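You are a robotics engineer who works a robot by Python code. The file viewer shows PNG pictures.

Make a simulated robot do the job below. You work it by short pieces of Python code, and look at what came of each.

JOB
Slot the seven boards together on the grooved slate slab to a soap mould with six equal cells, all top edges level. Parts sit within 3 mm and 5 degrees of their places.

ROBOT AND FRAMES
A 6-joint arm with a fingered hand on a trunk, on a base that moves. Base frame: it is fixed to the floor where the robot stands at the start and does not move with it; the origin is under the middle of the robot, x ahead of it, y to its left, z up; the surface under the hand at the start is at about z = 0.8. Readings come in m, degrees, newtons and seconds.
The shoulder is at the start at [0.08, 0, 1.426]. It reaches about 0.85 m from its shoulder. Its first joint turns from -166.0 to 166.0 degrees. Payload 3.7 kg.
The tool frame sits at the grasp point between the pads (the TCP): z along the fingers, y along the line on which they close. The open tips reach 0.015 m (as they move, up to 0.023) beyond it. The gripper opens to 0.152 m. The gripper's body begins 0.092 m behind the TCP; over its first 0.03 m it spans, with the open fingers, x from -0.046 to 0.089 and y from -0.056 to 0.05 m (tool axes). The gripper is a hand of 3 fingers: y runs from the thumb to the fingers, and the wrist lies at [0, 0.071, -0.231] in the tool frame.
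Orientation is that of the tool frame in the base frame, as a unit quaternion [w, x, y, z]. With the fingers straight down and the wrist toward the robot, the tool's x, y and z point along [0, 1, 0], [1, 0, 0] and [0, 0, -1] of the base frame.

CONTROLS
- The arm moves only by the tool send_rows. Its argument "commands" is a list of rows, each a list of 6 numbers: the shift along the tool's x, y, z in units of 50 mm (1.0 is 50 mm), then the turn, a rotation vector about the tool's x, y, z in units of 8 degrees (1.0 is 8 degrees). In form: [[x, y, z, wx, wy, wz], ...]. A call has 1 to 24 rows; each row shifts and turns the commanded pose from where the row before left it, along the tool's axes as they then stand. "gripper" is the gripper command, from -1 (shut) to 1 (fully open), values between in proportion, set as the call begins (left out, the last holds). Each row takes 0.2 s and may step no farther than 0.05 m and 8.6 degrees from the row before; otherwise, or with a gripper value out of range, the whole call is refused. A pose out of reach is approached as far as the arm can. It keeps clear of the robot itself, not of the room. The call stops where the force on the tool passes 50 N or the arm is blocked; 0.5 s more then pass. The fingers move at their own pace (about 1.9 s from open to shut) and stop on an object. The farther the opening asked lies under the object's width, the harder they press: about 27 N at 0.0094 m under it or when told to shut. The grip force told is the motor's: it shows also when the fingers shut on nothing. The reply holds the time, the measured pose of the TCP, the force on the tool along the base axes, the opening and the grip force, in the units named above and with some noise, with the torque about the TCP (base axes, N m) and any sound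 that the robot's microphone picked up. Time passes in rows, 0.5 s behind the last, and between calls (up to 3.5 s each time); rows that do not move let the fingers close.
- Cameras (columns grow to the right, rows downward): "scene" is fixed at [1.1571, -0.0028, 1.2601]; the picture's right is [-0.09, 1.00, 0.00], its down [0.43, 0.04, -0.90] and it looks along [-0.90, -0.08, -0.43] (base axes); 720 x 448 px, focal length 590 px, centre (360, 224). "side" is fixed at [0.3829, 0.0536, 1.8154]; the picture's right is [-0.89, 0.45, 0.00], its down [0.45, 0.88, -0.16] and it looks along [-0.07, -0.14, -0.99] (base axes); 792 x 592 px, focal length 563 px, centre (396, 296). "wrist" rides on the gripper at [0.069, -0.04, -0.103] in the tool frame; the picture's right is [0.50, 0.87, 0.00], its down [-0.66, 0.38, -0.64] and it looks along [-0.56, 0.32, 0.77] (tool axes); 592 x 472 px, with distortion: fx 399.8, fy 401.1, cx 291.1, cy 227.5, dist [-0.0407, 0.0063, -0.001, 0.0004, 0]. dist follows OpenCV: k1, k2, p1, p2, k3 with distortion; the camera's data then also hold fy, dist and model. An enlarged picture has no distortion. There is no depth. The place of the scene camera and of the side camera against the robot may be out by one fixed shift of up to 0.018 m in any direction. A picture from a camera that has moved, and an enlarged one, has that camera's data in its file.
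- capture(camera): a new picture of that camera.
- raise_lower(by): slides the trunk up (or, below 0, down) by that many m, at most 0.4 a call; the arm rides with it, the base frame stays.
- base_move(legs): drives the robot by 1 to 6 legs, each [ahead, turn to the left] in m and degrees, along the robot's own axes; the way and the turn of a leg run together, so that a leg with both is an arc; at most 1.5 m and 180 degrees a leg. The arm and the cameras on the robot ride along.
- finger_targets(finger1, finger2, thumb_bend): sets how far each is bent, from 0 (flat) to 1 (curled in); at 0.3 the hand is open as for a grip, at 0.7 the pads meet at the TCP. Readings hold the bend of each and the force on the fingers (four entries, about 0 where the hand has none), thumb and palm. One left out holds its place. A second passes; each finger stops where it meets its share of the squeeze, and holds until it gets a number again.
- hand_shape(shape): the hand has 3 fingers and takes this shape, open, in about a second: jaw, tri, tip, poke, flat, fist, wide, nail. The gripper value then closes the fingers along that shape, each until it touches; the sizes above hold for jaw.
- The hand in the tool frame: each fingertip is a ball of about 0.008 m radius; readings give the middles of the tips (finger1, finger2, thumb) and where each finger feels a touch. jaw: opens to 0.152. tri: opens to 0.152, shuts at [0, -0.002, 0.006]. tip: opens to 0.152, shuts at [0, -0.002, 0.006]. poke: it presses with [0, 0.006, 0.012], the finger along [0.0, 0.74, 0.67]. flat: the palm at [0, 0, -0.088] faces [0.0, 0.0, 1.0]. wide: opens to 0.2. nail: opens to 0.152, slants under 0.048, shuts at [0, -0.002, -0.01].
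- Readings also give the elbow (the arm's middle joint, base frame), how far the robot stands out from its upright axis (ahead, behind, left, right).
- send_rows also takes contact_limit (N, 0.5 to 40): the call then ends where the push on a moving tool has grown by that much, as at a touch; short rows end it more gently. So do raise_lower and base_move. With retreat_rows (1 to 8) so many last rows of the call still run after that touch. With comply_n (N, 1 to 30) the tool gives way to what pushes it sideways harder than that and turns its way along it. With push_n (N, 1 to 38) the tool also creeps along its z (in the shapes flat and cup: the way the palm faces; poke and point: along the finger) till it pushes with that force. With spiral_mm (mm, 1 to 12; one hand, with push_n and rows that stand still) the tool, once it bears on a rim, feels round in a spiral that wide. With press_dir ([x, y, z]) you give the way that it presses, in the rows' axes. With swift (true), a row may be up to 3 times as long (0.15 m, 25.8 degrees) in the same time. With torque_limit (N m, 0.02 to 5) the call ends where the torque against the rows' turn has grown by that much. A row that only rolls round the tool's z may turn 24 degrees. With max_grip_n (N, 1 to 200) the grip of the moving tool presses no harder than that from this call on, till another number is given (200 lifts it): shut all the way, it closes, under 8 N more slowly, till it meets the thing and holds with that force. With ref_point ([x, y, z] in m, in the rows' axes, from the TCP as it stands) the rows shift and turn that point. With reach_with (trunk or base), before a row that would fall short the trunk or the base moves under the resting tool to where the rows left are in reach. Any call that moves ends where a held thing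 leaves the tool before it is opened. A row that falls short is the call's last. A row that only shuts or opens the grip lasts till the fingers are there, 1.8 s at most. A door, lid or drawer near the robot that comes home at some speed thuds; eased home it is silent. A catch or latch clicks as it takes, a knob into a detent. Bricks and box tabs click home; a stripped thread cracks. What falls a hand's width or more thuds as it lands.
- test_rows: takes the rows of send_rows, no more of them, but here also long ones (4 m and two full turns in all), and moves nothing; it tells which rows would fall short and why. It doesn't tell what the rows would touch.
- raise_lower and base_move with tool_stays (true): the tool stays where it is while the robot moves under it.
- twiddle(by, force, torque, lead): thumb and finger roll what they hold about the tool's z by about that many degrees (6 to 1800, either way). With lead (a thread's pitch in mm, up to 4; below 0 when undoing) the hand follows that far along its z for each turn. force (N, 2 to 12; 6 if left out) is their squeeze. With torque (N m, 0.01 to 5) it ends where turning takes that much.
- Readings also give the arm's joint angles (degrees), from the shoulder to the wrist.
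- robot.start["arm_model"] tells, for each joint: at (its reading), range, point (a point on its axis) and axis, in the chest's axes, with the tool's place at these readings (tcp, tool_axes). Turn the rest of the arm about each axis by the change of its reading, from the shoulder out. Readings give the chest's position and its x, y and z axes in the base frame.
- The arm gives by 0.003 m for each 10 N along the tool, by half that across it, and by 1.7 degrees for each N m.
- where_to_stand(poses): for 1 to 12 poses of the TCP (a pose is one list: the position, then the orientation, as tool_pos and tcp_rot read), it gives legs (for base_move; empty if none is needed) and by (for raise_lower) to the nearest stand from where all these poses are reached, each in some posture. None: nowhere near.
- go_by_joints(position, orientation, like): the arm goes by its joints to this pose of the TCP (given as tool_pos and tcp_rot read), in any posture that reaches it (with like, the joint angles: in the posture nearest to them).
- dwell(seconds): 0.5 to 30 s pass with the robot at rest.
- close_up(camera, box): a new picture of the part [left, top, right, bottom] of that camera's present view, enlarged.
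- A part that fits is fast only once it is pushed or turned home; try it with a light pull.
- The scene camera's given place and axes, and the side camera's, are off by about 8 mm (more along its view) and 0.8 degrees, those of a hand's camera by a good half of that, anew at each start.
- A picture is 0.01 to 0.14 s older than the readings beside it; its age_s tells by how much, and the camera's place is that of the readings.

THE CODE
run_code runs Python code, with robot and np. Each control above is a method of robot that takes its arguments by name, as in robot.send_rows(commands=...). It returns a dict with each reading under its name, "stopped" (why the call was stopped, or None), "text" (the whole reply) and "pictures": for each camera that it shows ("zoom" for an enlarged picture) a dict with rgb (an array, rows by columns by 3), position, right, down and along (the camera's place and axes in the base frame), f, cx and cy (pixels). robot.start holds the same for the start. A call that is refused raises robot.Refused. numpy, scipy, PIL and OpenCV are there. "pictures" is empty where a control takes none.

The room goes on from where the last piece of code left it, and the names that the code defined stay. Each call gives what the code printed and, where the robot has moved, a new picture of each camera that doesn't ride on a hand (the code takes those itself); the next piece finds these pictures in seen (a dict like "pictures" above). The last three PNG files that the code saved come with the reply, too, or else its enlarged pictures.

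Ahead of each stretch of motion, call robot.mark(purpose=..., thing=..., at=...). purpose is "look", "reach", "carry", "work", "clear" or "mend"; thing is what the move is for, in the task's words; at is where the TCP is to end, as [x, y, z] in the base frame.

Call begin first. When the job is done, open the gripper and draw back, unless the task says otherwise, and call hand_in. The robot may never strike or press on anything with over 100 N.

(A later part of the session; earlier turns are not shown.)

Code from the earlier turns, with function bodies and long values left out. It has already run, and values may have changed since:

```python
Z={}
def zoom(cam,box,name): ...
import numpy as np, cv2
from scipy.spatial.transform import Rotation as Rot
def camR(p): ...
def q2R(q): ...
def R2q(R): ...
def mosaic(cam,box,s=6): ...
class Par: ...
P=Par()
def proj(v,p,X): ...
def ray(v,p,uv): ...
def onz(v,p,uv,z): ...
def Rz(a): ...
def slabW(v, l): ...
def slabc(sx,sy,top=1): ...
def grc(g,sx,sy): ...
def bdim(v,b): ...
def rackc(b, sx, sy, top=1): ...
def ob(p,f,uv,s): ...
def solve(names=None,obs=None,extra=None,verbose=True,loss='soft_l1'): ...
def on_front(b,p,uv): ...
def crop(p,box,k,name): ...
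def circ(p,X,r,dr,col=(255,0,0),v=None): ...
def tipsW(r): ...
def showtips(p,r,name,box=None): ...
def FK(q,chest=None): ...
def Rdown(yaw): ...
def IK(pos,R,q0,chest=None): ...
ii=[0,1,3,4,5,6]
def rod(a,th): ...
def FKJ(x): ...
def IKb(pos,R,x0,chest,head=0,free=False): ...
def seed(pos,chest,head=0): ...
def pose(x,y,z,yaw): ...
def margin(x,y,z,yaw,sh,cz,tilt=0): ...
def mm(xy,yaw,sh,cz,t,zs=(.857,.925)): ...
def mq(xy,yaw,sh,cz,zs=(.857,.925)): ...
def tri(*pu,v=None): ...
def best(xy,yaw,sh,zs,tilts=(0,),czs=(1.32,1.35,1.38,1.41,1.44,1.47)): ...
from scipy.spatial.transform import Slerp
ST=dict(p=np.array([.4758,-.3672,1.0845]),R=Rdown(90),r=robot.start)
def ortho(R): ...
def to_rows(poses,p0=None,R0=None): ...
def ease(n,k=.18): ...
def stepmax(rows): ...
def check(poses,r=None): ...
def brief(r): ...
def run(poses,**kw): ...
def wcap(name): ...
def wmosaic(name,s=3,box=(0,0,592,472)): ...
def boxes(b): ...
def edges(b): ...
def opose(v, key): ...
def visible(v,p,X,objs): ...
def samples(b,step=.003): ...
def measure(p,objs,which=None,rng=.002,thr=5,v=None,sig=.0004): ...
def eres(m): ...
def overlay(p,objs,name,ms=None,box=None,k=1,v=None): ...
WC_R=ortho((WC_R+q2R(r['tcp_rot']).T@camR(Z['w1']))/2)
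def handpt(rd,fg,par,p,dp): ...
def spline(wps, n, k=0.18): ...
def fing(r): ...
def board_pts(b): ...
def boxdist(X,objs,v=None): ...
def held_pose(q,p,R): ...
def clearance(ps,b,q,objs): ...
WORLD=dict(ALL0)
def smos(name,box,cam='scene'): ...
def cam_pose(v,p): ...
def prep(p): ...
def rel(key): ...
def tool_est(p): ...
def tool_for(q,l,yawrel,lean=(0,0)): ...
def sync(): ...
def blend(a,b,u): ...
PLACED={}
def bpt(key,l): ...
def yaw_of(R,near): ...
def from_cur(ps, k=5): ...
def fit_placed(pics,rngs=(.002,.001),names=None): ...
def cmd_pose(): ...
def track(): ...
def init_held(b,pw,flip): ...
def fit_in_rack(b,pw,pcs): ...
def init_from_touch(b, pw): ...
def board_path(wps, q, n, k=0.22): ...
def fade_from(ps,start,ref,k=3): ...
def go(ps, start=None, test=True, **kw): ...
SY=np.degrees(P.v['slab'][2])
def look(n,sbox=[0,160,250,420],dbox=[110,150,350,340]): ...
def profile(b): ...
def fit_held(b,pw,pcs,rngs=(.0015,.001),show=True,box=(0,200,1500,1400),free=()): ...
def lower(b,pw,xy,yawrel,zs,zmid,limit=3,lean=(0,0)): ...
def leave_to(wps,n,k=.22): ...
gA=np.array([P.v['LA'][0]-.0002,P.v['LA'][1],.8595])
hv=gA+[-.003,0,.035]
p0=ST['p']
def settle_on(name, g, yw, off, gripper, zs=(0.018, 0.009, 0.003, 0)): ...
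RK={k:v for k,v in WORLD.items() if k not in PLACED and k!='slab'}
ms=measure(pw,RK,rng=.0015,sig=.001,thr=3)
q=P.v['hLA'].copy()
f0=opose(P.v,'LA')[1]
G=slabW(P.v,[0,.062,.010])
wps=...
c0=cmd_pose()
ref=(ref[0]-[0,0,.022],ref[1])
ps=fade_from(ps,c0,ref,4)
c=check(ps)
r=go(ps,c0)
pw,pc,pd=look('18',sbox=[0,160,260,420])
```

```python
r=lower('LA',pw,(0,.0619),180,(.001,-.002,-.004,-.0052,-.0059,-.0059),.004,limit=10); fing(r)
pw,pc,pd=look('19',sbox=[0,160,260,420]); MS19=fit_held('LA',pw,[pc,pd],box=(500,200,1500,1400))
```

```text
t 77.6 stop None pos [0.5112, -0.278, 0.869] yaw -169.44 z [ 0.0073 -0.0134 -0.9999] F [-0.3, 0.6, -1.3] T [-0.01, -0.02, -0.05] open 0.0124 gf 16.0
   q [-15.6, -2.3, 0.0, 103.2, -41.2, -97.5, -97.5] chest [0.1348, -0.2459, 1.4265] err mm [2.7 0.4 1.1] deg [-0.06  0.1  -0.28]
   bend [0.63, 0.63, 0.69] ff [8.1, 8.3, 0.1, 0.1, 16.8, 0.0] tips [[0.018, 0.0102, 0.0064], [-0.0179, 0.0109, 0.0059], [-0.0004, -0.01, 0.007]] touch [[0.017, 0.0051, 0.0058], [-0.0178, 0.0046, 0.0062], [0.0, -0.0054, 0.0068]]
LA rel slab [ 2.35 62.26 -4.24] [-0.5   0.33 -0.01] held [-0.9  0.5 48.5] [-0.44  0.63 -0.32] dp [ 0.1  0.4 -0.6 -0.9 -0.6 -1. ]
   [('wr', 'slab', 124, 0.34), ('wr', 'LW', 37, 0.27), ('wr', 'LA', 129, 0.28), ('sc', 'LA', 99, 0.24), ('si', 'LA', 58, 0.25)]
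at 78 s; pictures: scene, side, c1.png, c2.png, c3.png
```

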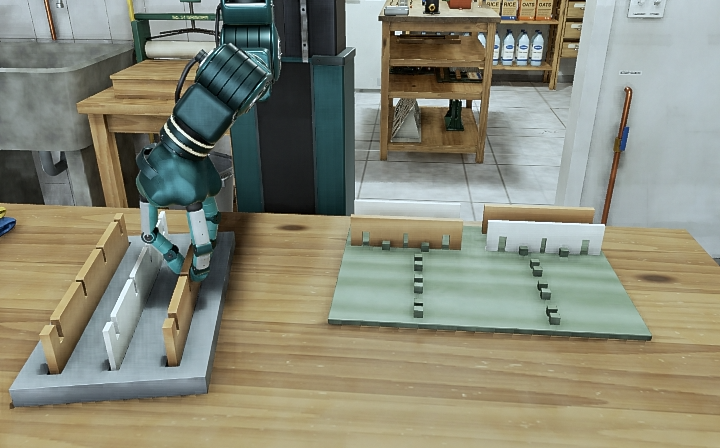

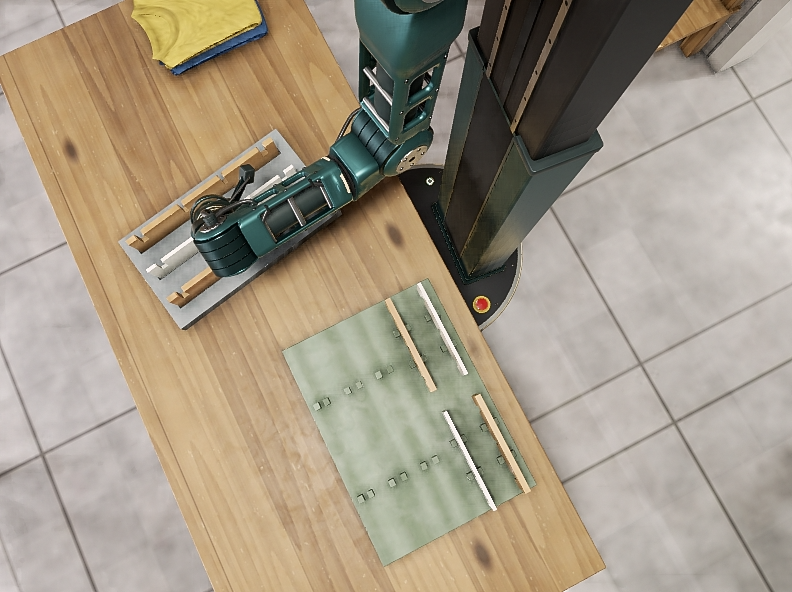

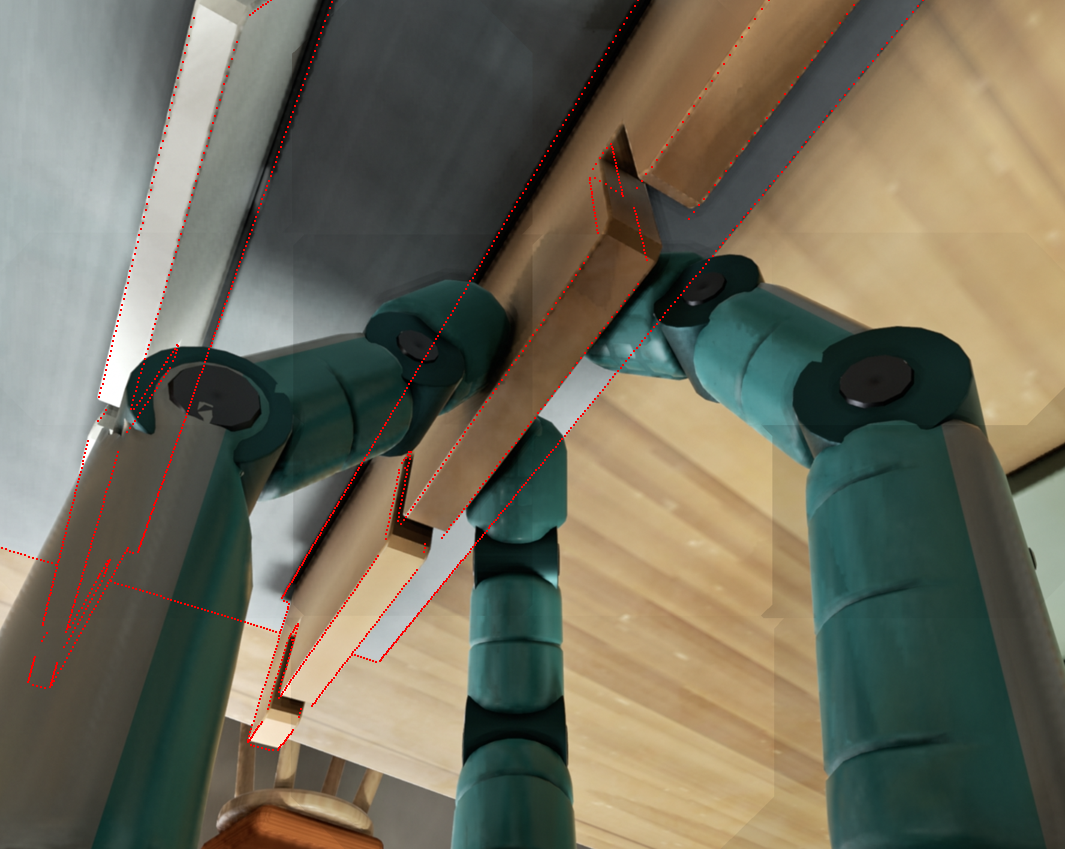

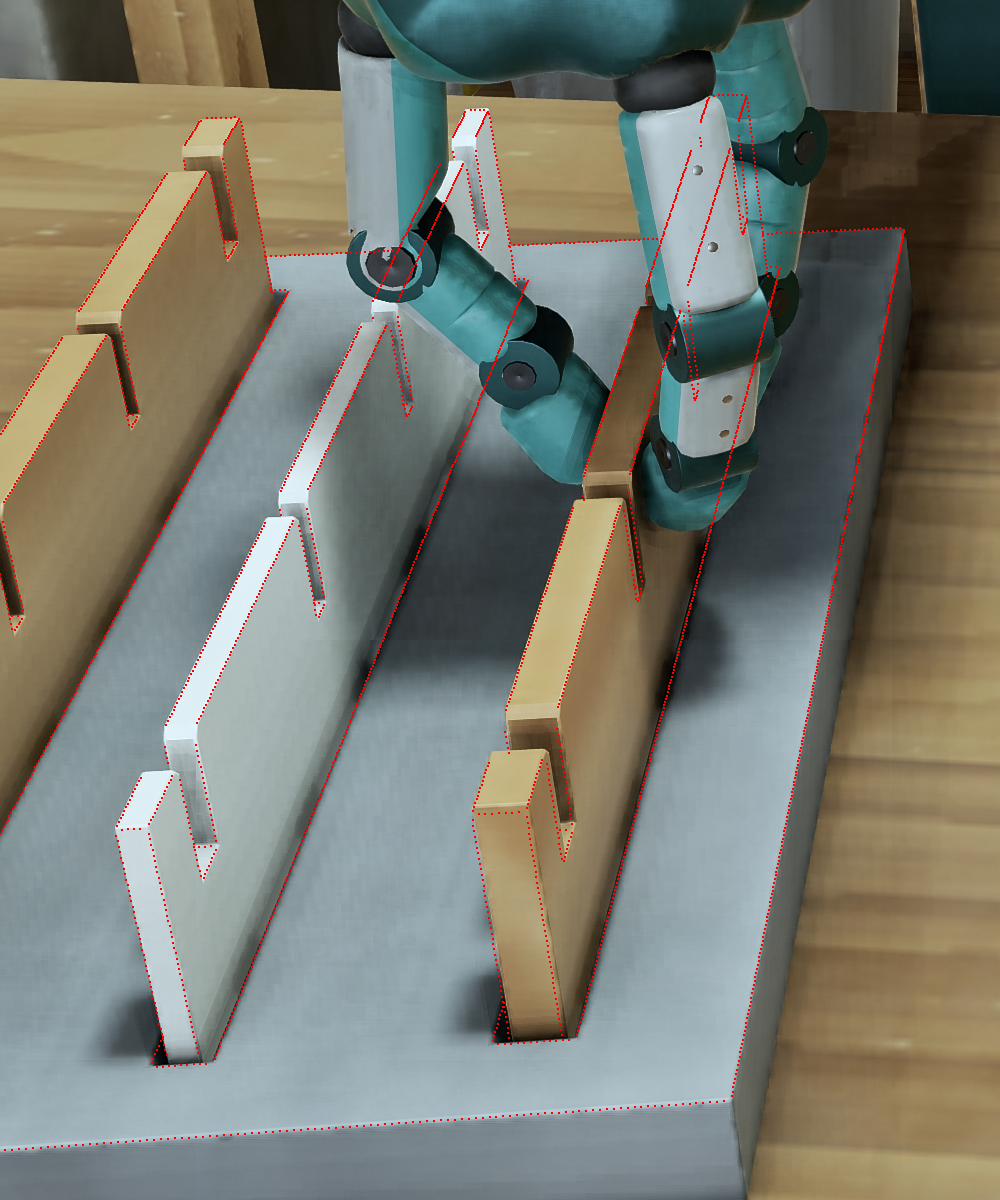

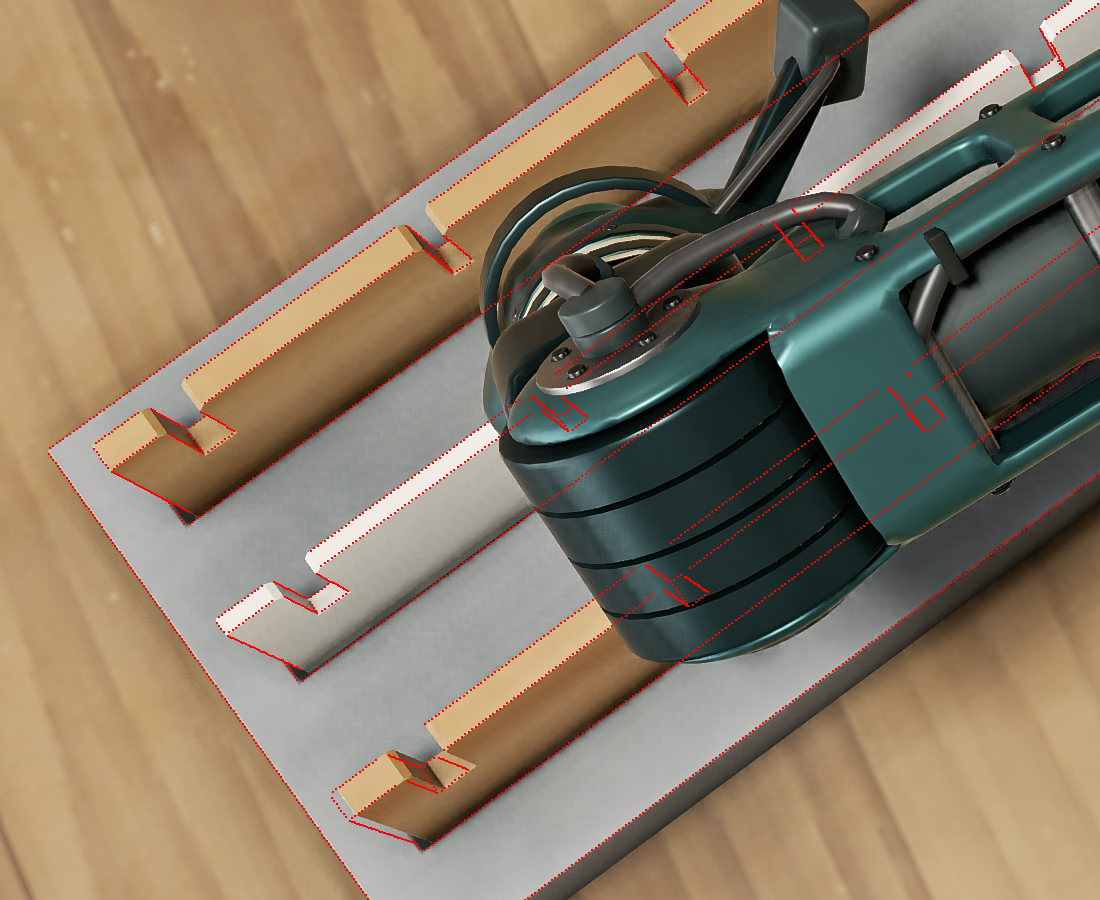

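```python
def loosen(pw): P.prior[pw['dp']]=(np.zeros(6),np.array([.0015]*3+[.004]*3))
def fit_held(b,pw,pcs,rngs=(.002,.001),show=True,box=(0,200,1500,1400),free=(),qs=(.001,.002,.001,.04,.01,.01),dbox=(0,100,1100,1000)):
    O=dict(slab='slab',**PLACED); O[b]=('held','h'+b,pw); loosen(pw)
    P.prior['h'+b]=(P.v['h'+b].copy(),np.array(qs))
    for rng in rngs:
        ms=measure(pw,O,rng=rng,sig=.001,thr=2.5)
        for pc in pcs: ms+=measure(pc,O,which=[b]+list(free),rng=rng,sig=.001,thr=3)
        solve(['h'+b,pw['dp']]+[PLACED[k] for k in free],obs=[],extra=[eres(m) for m in ms],verbose=False)
    print(b,'rel slab',*rel(O[b]),'held',np.round(P.v['h'+b][:3]*1000,1),np.round(np.degrees(P.v['h'+b][3:]),2),'dp',np.round(P.v[pw['dp']]*1000,1))
    for k in free: print('  ',k,*rel(PLACED[k]))
    print('  ',[(m['p']['cam'][:2],m['b'],len(m['A']),round(float(np.median(np.abs(eres(m)(P.v)))),2)) for m in ms])
    if show: overlay(pw,O,'c1',None,k=.6); overlay(pcs[0],O,'c2',None,box=box); overlay(pcs[1],O,'c3',None,box=dbox)
    return ms
P.v['hLA']=np.r_[np.array([.2,.2,49.7])/1000,np.radians([-.6,.38,-.1])]; P.v['dp_m19']=np.array([-.0015,0,-.0008,0,0,0])
MS19=fit_held('LA',pw,[pc,pd],rngs=(.002,.0012,.001),box=(500,200,1500,1400))
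print(cmd_pose()[0])
```

```text
LA rel slab [ 0.1  62.38 -4.3 ] [-0.49  0.26 -0.06] held [ 2.3  0.7 48.4] [-0.64  0.46 -0.21] dp [ 1.1  0.7 -0.8 -4.3  0.4  0.1]
   [('wr', 'slab', 124, 0.21), ('wr', 'LW', 36, 0.19), ('wr', 'LA', 168, 0.24), ('sc', 'LA', 150, 0.21), ('si', 'LA', 100, 0.21)]
[ 0.5099 -0.2774  0.8693]
at 78 s; pictures: scene, side, c1.png, c2.png, c3.png
```

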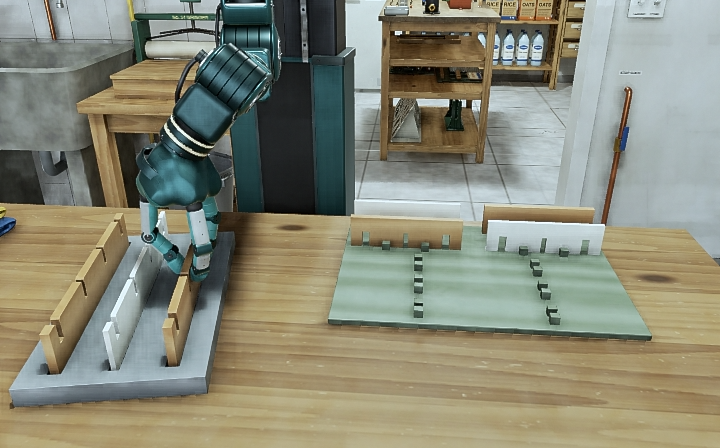

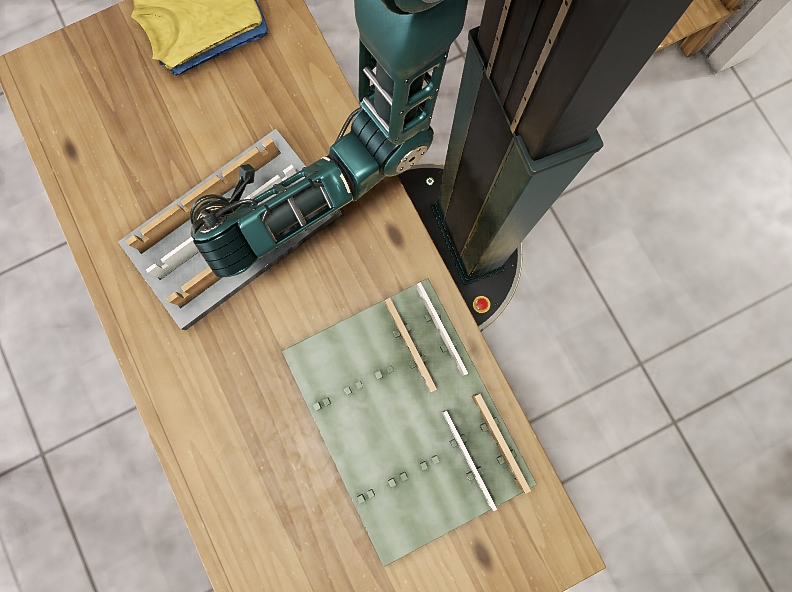

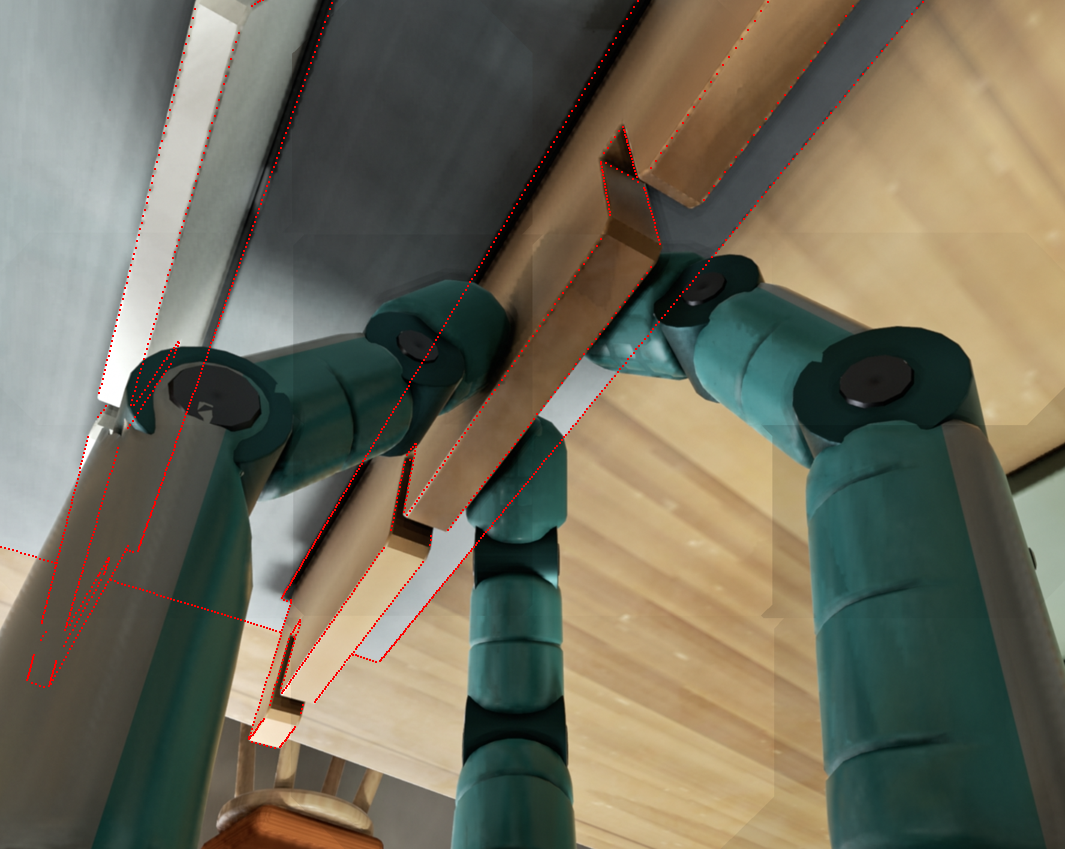

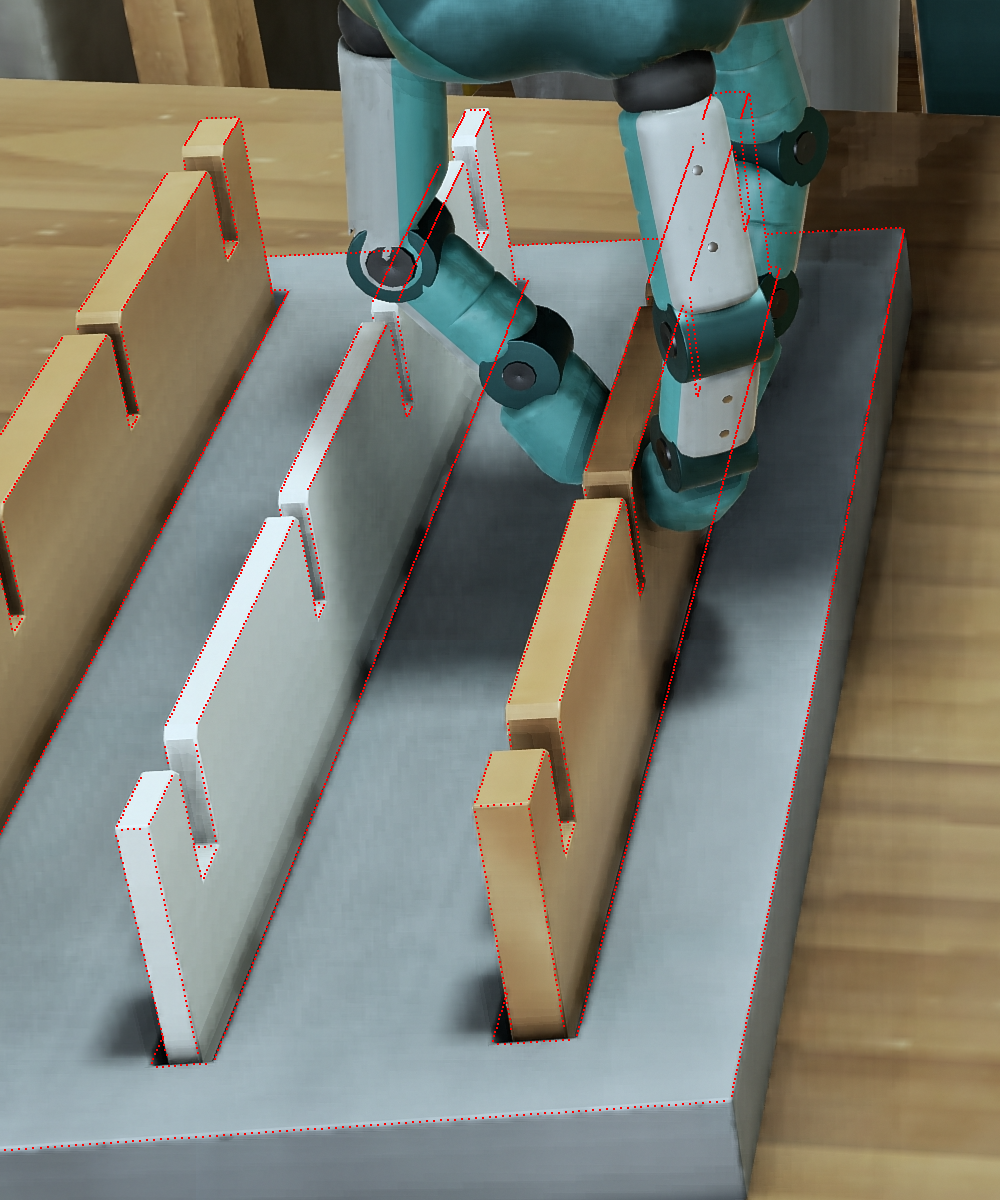

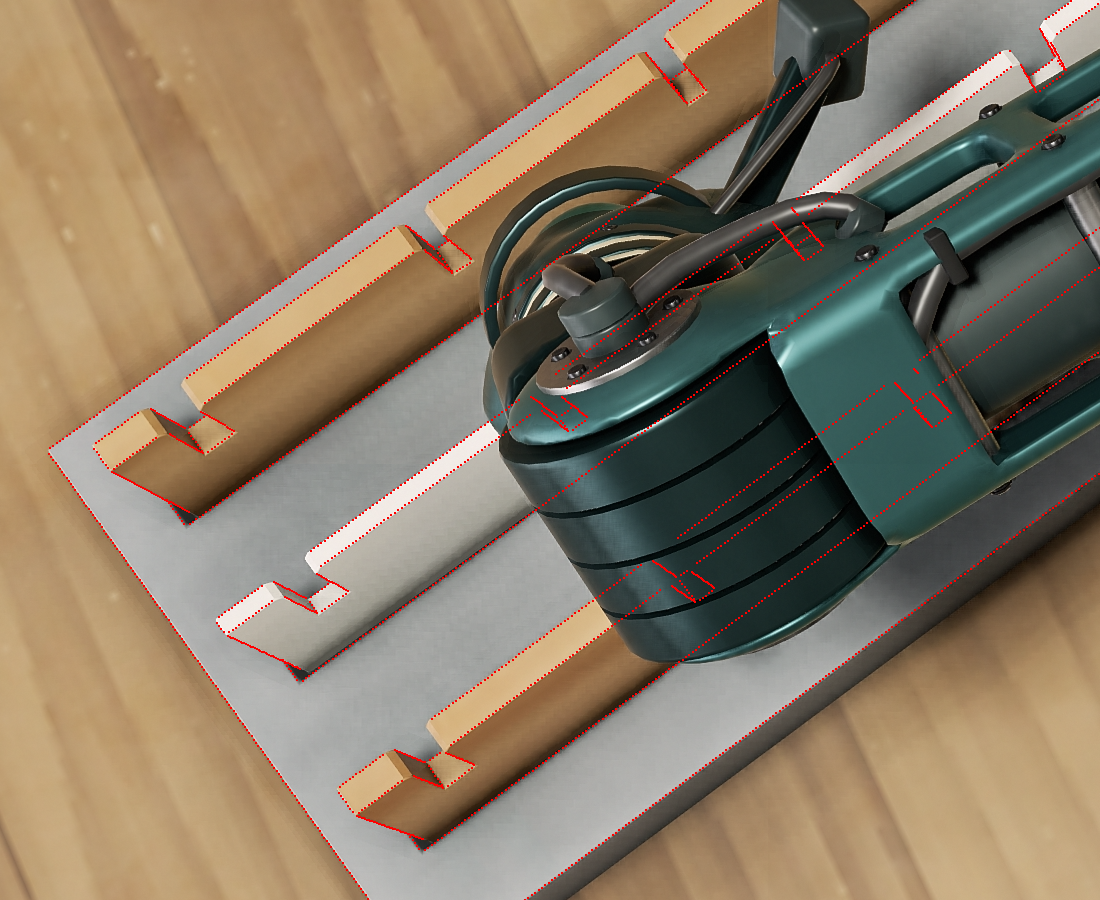

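```python
for n,p in Z.items():
    if p.get('cam')=='wrist' and 'tcp' in p:
        Rt=camR(p)@WC_R.T; print(n,np.round(Rt.T@(p['position']-p['tcp'])*1000,1),np.round(np.degrees(Rot.from_matrix(q2R(p['r']['tcp_rot']).T@Rt).as_rotvec()),2),'dp',np.round(P.v[p['dp']]*1000,1))
```

```text
w0 [  70.4  -41.  -102.3] [ 0.04 -0.02 -0.05] dp [-0.5  0.6  0.4 -1.  -0.6 -0.3]
w0z [  70.4  -41.  -102.3] [ 0.04 -0.02 -0.05] dp [-0.5  0.6  0.4 -1.  -0.6 -0.3]
m1 [  69.5  -38.9 -101. ] [-0.04  0.02  0.05] dp [ 0.9 -0.2  0.1 -0.8 -0.7  0.2]
m2 [  69.7  -39.8 -102. ] [ 0.11 -0.08  0.05] dp [-0.  -0.1 -0.8 -0.5 -0.3  1.2]
m3 [  69.1  -40.6 -103.5] [ 0.06 -0.06 -0.03] dp [0. 0. 0. 0. 0. 0.]
m4 [  69.   -40.9 -100.7] [ 0.12 -0.   -0.04] dp [-0.4 -0.4  0.8 -1.2  1.   1.1]
m5 [  69.   -40.8 -100.7] [-0.02 -0.01  0.09] dp [0. 0. 0. 0. 0. 0.]
m6 [  67.7  -39.5 -100.3] [ 0.08 -0.11 -0.16] dp [ 0.2  0.3 -0.5  0.1 -1.2 -1.6]
m7 [  68.9  -42.  -102.9] [ 0.11 -0.02 -0.17] dp [ 0.2  1.1 -1.  -0.5 -0.3 -1.2]
m8 [  69.8  -39.1 -101.4] [ 0.03 -0.02 -0.12] dp [ 0.   0.2 -0.5 -1.6  1.5 -0.7]
m9 [  70.8  -40.8 -101.8] [ 0.09 -0.18 -0.05] dp [-0.8  0.7 -0.5 -1.4 -1.4 -1.5]
m10 [  70.9  -40.9 -101.7] [ 0.08 -0.15 -0.06] dp [-0.6  0.9 -0.4 -1.9 -0.4 -0.5]
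m11 [  70.2  -40.1 -102.3] [ 0.05  0.13 -0.17] dp [ 0.5  0.4  0.2  0.7 -0.8 -0.3]
m12 [  69.4  -39.5 -102.3] [ 0.16 -0.1  -0.01] dp [ 0.1 -0.9 -0.7 -0.8  0.7  0.3]
m13 [  69.2  -40.4 -101.8] [ 0.02 -0.02 -0.01] dp [ 0.   0.2 -0.  -1.3  0.4  1.2]
m14 [  69.1  -40.4 -101.8] [ 0.02 -0.02  0.04] dp [0. 0. 0. 0. 0. 0.]
m15 [  70.2  -39.2 -101.8] [ 0.1  -0.09  0.02] dp [ 0.1 -0.1 -0.2 -0.6  0.4  0.2]
m16 [  70.1  -40.  -102.2] [-0.07 -0.24 -0.05] dp [-0.2  0.4 -0.6 -1.3 -1.1 -1.4]
m17 [  70.   -39.9 -102.1] [-0.06 -0.2  -0.18] dp [ 0.   0.3 -0.5 -1.9 -1.4 -0.9]
m18 [  68.2  -40.4 -102.4] [ 0.06 -0.14 -0.16] dp [-0.2  0.3 -0.8 -0.8  0.2  0.4]
m19 [  72.2  -39.9 -103.4] [ 0.05 -0.01 -0.13] dp [ 1.1  0.7 -0.8 -4.3  0.4  0.1]
at 78 s; pictures: none, as the robot has not moved
```

```python
CO=np.array([.0696,-.0402,-.1020])
def cam_tcp(p): return np.array(p['position'])-camR(p)@WC_R.T@CO
_wm=wmosaic
def wmosaic(name,**k):
    q=_wm(name,**k); q['tcp']=cam_tcp(q); return q
for n,p in Z.items():
    if p.get('cam')=='wrist' and 'tcp' in p: p['tcp']=cam_tcp(p)
def tool_est(p,v=None):
    d=(P.v if v is None else v)[p['dp']]; return p['tcp']+d[:3], Rot.from_rotvec(d[3:]).as_matrix()@camR(p)@WC_R.T
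_op=opose
def opose(v,key):
    if isinstance(key,tuple):
        tt,Rt=tool_est(key[2],v); return held_pose(v[key[1]],tt,Rt)
    return _op(v,key)
def sync():
    p=robot.capture(camera='wrist')['pictures']['wrist']; ST['p']=cam_tcp(p); ST['R']=ortho(camR(p)@WC_R.T)
P.add('pLA',[0,.0623,-.0053,0,0,np.pi],[.002,.002,.001,.1,.01,.01]); PLACED['LA']='pLA'; WORLD['LA']='pLA'
robot.mark(purpose='clear',thing='second long wooden board',at=(ST['p']+[0,0,.04]).tolist())
r=robot.finger_targets(finger1=.575,finger2=.575,thumb_bend=.645); ST['r']=r; fing(r); track()
def chest_of(r=None):
    r=ST['r'] if r is None else r; ax=np.array(r['chest axes']); return np.array(r['chest position']),np.degrees(np.arctan2(ax[0][1],ax[0][0]))
def lean_out(p,R,t,sh):
    d=p[:2]-sh[:2]; d/=np.linalg.norm(d); return Rot.from_rotvec(np.radians(t)*np.array([d[1],-d[0],0])).as_matrix()@R
def need_tilt(ps,lim=-110,cz=None):
    ch,head=chest_of(); 
    if cz: ch=np.r_[ch[:2],cz]
    sh=ch+Rz(np.radians(head))@[.08,0,0]; q=np.array(ST['r']['joint angles'])[ii]; T=[]; Q=[]
    for p,R in ps:
        for t in np.arange(0,70,1.5):
            q1,e,_=IKb(p,lean_out(p,R,t,sh),q,ch,head,free=True)
            if q1[4]>=lim and e<1e-3 and q1[2]>22: break
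        T.append(t); q=q1; Q.append(q1)
    return np.array(T),np.array(Q),sh
gC=np.array([P.v['CA2'][0]+.0004,P.v['CA2'][1],.8555]); hv=gC+[.003,0,.035]
ST['p'],ST['R']=cmd_pose(); p0=ST['p']
base=spline([(p0,191),(p0+[0,0,.028],191),(p0+[0,.035,.052],187),((.5,-.06,.925),152),((.40,.14,.92),112),(hv+[.03,-.008,.016],95),(hv,90)],60,.001)
T,Q,sh=need_tilt(base); print(T[::3]); print(np.round(Q[::6])); print(sh)
```

```text
bend [0.57, 0.57, 0.64] ff [0.0, 0.1, 0.0, 0.1, 0.0, 0.0] tips [[0.0285, 0.0153, 0.0063], [-0.0278, 0.0158, 0.0056], [0.0004, -0.0199, 0.0053]] touch None
measured - commanded [-1.6 -1.2  1.5] [-0.23  0.04  0.11]
[ 0.   0.   4.5 13.5 22.5 30.  34.5 37.5 40.5 40.5 42.  42.  40.5 37.5 34.5 30.  25.5 16.5  0.   0. ]
[[ -15.   -2.  105.  -41.  -99. -100.]
 [ -23.   -1.  113.  -43. -110.  -94.]
 [ -36.   -8.  119.  -41. -110.  -63.]
 [ -44.   -9.  120.  -31. -109.  -37.]
 [ -48.   -7.  118.  -17. -108.  -18.]
 [ -51.   -3.  114.   -3. -108.   -3.]
 [ -55.    2.  108.   11. -109.   12.]
 [ -60.    9.  100.   23. -110.   29.]
 [ -66.   16.   89.   32. -109.   46.]
 [ -75.   36.   55.   37. -109.   68.]]
[ 0.2144 -0.2539  1.4266]
at 79 s; pictures: scene, side
```

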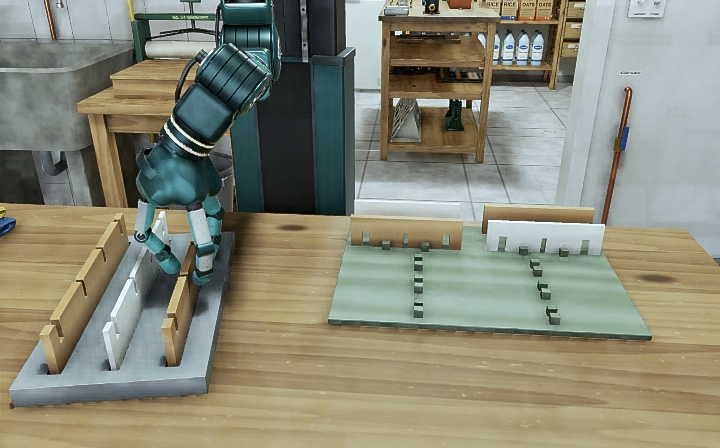

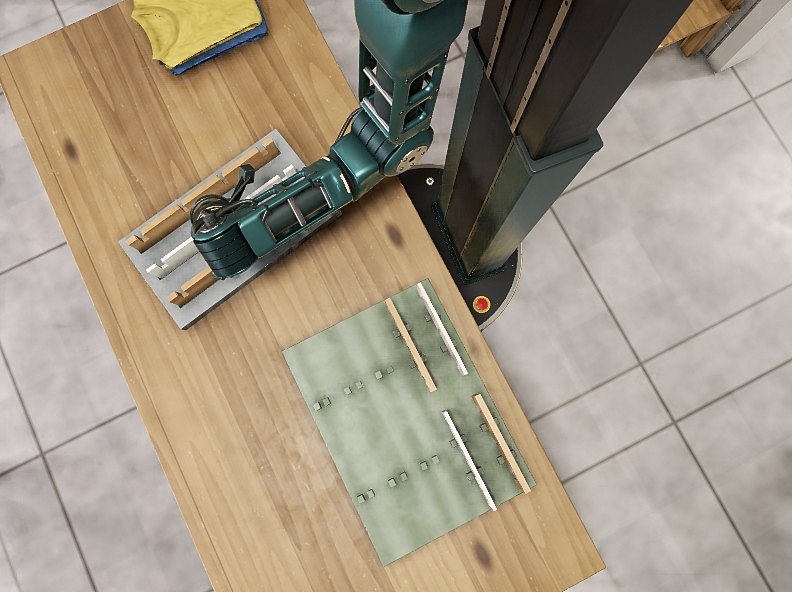

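```python
from scipy.ndimage import gaussian_filter1d, maximum_filter1d
def with_tilt(base,lim=-111,cz=None,w=5,ends=(0,0)):
    T,Q,sh=need_tilt(base,lim,cz); S=T.copy()
    for k in range(6): S=np.maximum(gaussian_filter1d(S,w*.5,mode='nearest'),T-1.5); S[:ends[0]]=T[:ends[0]]; S[len(S)-ends[1]:]=T[len(S)-ends[1]:]
    return [(p,lean_out(p,R,t,sh)) for (p,R),t in zip(base,S)],S
def retime(dense,n=None,vmax=.042,wmax=8.2,k=.15):
    pts=[(ST['p'],ST['R'])]+dense
    c=np.r_[0,np.cumsum([max(np.linalg.norm(b[0]-a[0])/vmax,np.degrees(Rot.from_matrix(a[1].T@b[1]).magnitude())/wmax,1e-6) for a,b in zip(pts,pts[1:])])]
    if n is None: n=int(np.ceil(c[-1]/(1-.85*k)))
    u=np.clip(ease(n,k)*c[-1],0,c[-1]); sl=Slerp(c,Rot.from_matrix([a[1] for a in pts])); Pp=np.array([a[0] for a in pts])
    return [(np.array([np.interp(x,c,Pp[:,i]) for i in range(3)]),sl(x).as_matrix()) for x in u]
def hand_pts():
    A=[]
    for a in np.radians([30,150,270]):
        er=np.array([np.cos(a),np.sin(a),0]); el=np.array([-np.sin(a),np.cos(a),0])
        for rr,z in [(.033,.017),(.05,.008),(.062,-.01),(.075,-.04),(.06,-.09)]:
            for s in(-.011,.011): A.append(rr*er+s*el+[0,0,z])
    return np.array(A+[[.09,-.052,-.1],[.069,-.04,-.08]])
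def hand_clear(ps,objs): A=hand_pts(); return [int(boxdist(A@R.T+p,objs)[0]*1000) for p,R in ps]
base=from_cur(spline([(p0,191),(p0+[0,0,.028],191),(p0+[.008,.035,.05],189),((.54,-.04,.92),155),((.42,.16,.915),115),(hv+[.03,-.002,.014],95),(hv,90)],60,.001),k=8)
dense,S=with_tilt(base,ends=(4,2)); print(np.round(S[::3])); ps=retime(dense); print(len(ps),stepmax(to_rows(ps)),hand_clear(ps,WORLD)); c=check(ps); print(np.round(c.min(0),1),np.round(c.max(0),1))
print(robot.test_rows(commands=to_rows(ps)[:24])['text'])
```

```text
[ 0.  0.  6. 11. 17. 24. 28. 33. 35. 36. 38. 38. 36. 33. 30. 26. 20. 13.  7.  3.]
22 (np.float64(39.92883599507077), np.float64(8.058343281921896)) [3, 12, 26, 36, 54, 76, 97, 118, 113, 111, 110, 112, 98, 79, 64, 50, 36, 29, 30, 26, 25, 15]
[ -79.8   -2.2   53.9  -43.5 -112.  -102.1    0.     0.2   -0.2    1.1] [-15.5  35.  112.8  38.7 -98.8  76.6   0.1   0.3  -0.    1.2]
every row is in reach
fingertips at the last pose, as now bent (base frame): [[0.291, 0.237, 0.885], [0.291, 0.181, 0.885], [0.255, 0.209, 0.885]]
at 79 s; pictures: scene, side
```

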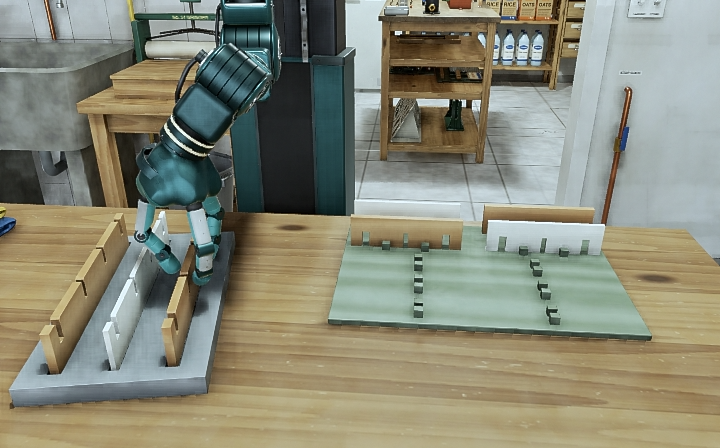

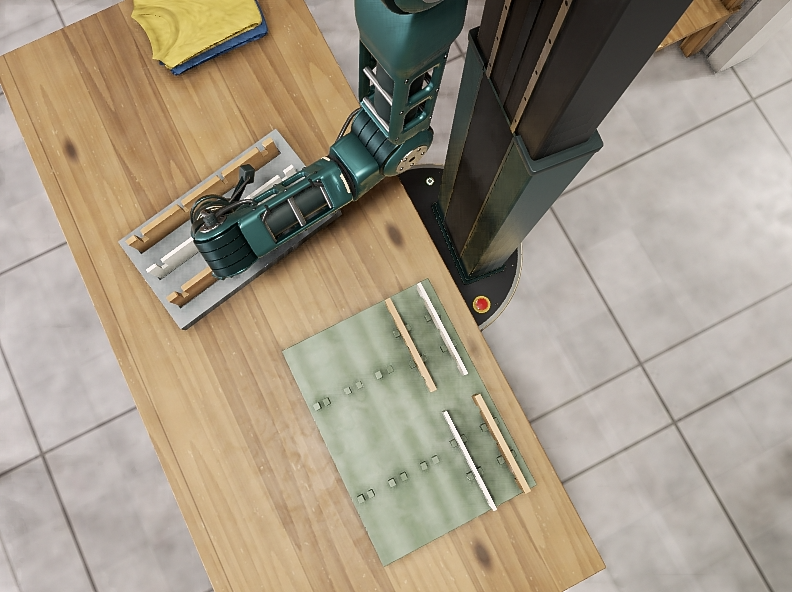

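```python
print([np.round((a[0]-p0)*1000).tolist() for a in ps[:4]])
ps=retime(dense,n=24,k=.2); print([np.round((a[0]-p0)*1000).tolist() for a in ps[:5]])
gC=np.array([P.v['CA2'][0]+.0004,P.v['CA2'][1],.858])
robot.mark(purpose='reach',thing='first wooden cross board',at=gC.tolist())
r=go(ps); track()
pw=wmosaic('m20'); prep(pw); RK={k:v for k,v in WORLD.items() if k not in PLACED and k!='slab'}; overlay(pw,RK,'c1',k=.6)
pc=smos('s20',[0,200,250,420]); prep(pc); pd=smos('d20',[110,120,350,340],'side'); prep(pd)
MS20=fit_placed([pc,pd]); overlay(pc,dict(slab='slab',**PLACED),'c2')
```

```text
[[0.0, 0.0, 12.0], [1.0, 2.0, 33.0], [6.0, 26.0, 48.0], [13.0, 66.0, 50.0]]
[[0.0, 0.0, 9.0], [0.0, 0.0, 26.0], [3.0, 13.0, 42.0], [9.0, 40.0, 50.0], [14.0, 75.0, 50.0]]
step [38.1  7.8]
t 83.8 stop None pos [0.2741, 0.2085, 0.8894] yaw 90.16 z [ 0.0014 -0.0014 -1.    ] F [-0.3, -0.3, -0.1] T [0.01, 0.03, 0.01] open 0.0313 gf 0.1
   q [-80.0, 34.4, 0.0, 53.8, 38.6, -98.8, 76.6] chest [0.1345, -0.2459, 1.4266] err mm [-1.  -0.5 -1.1] deg [-0.08 -0.08  0.16]
measured - commanded [-1.3  1.8  0.2] [-0.18 -0.01  0.23]
   LB [ -0.27 -62.4   -5.13] [-0.44  0.01  0.09]
   LW [ 0.3  -0.06 -5.27] [-0.2   0.   -0.13]
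   LA [ 0.11 61.68 -5.17] [-0.25  0.04 -0.08]
   [('sc', 'LB', 292, 0.28), ('sc', 'LW', 291, 0.21), ('sc', 'LA', 293, 0.28), ('si', 'LB', 319, 0.34), ('si', 'LW', 312, 0.24), ('si', 'LA', 314, 0.36)]
at 84 s; pictures: scene, side, c1.png, c2.png
```

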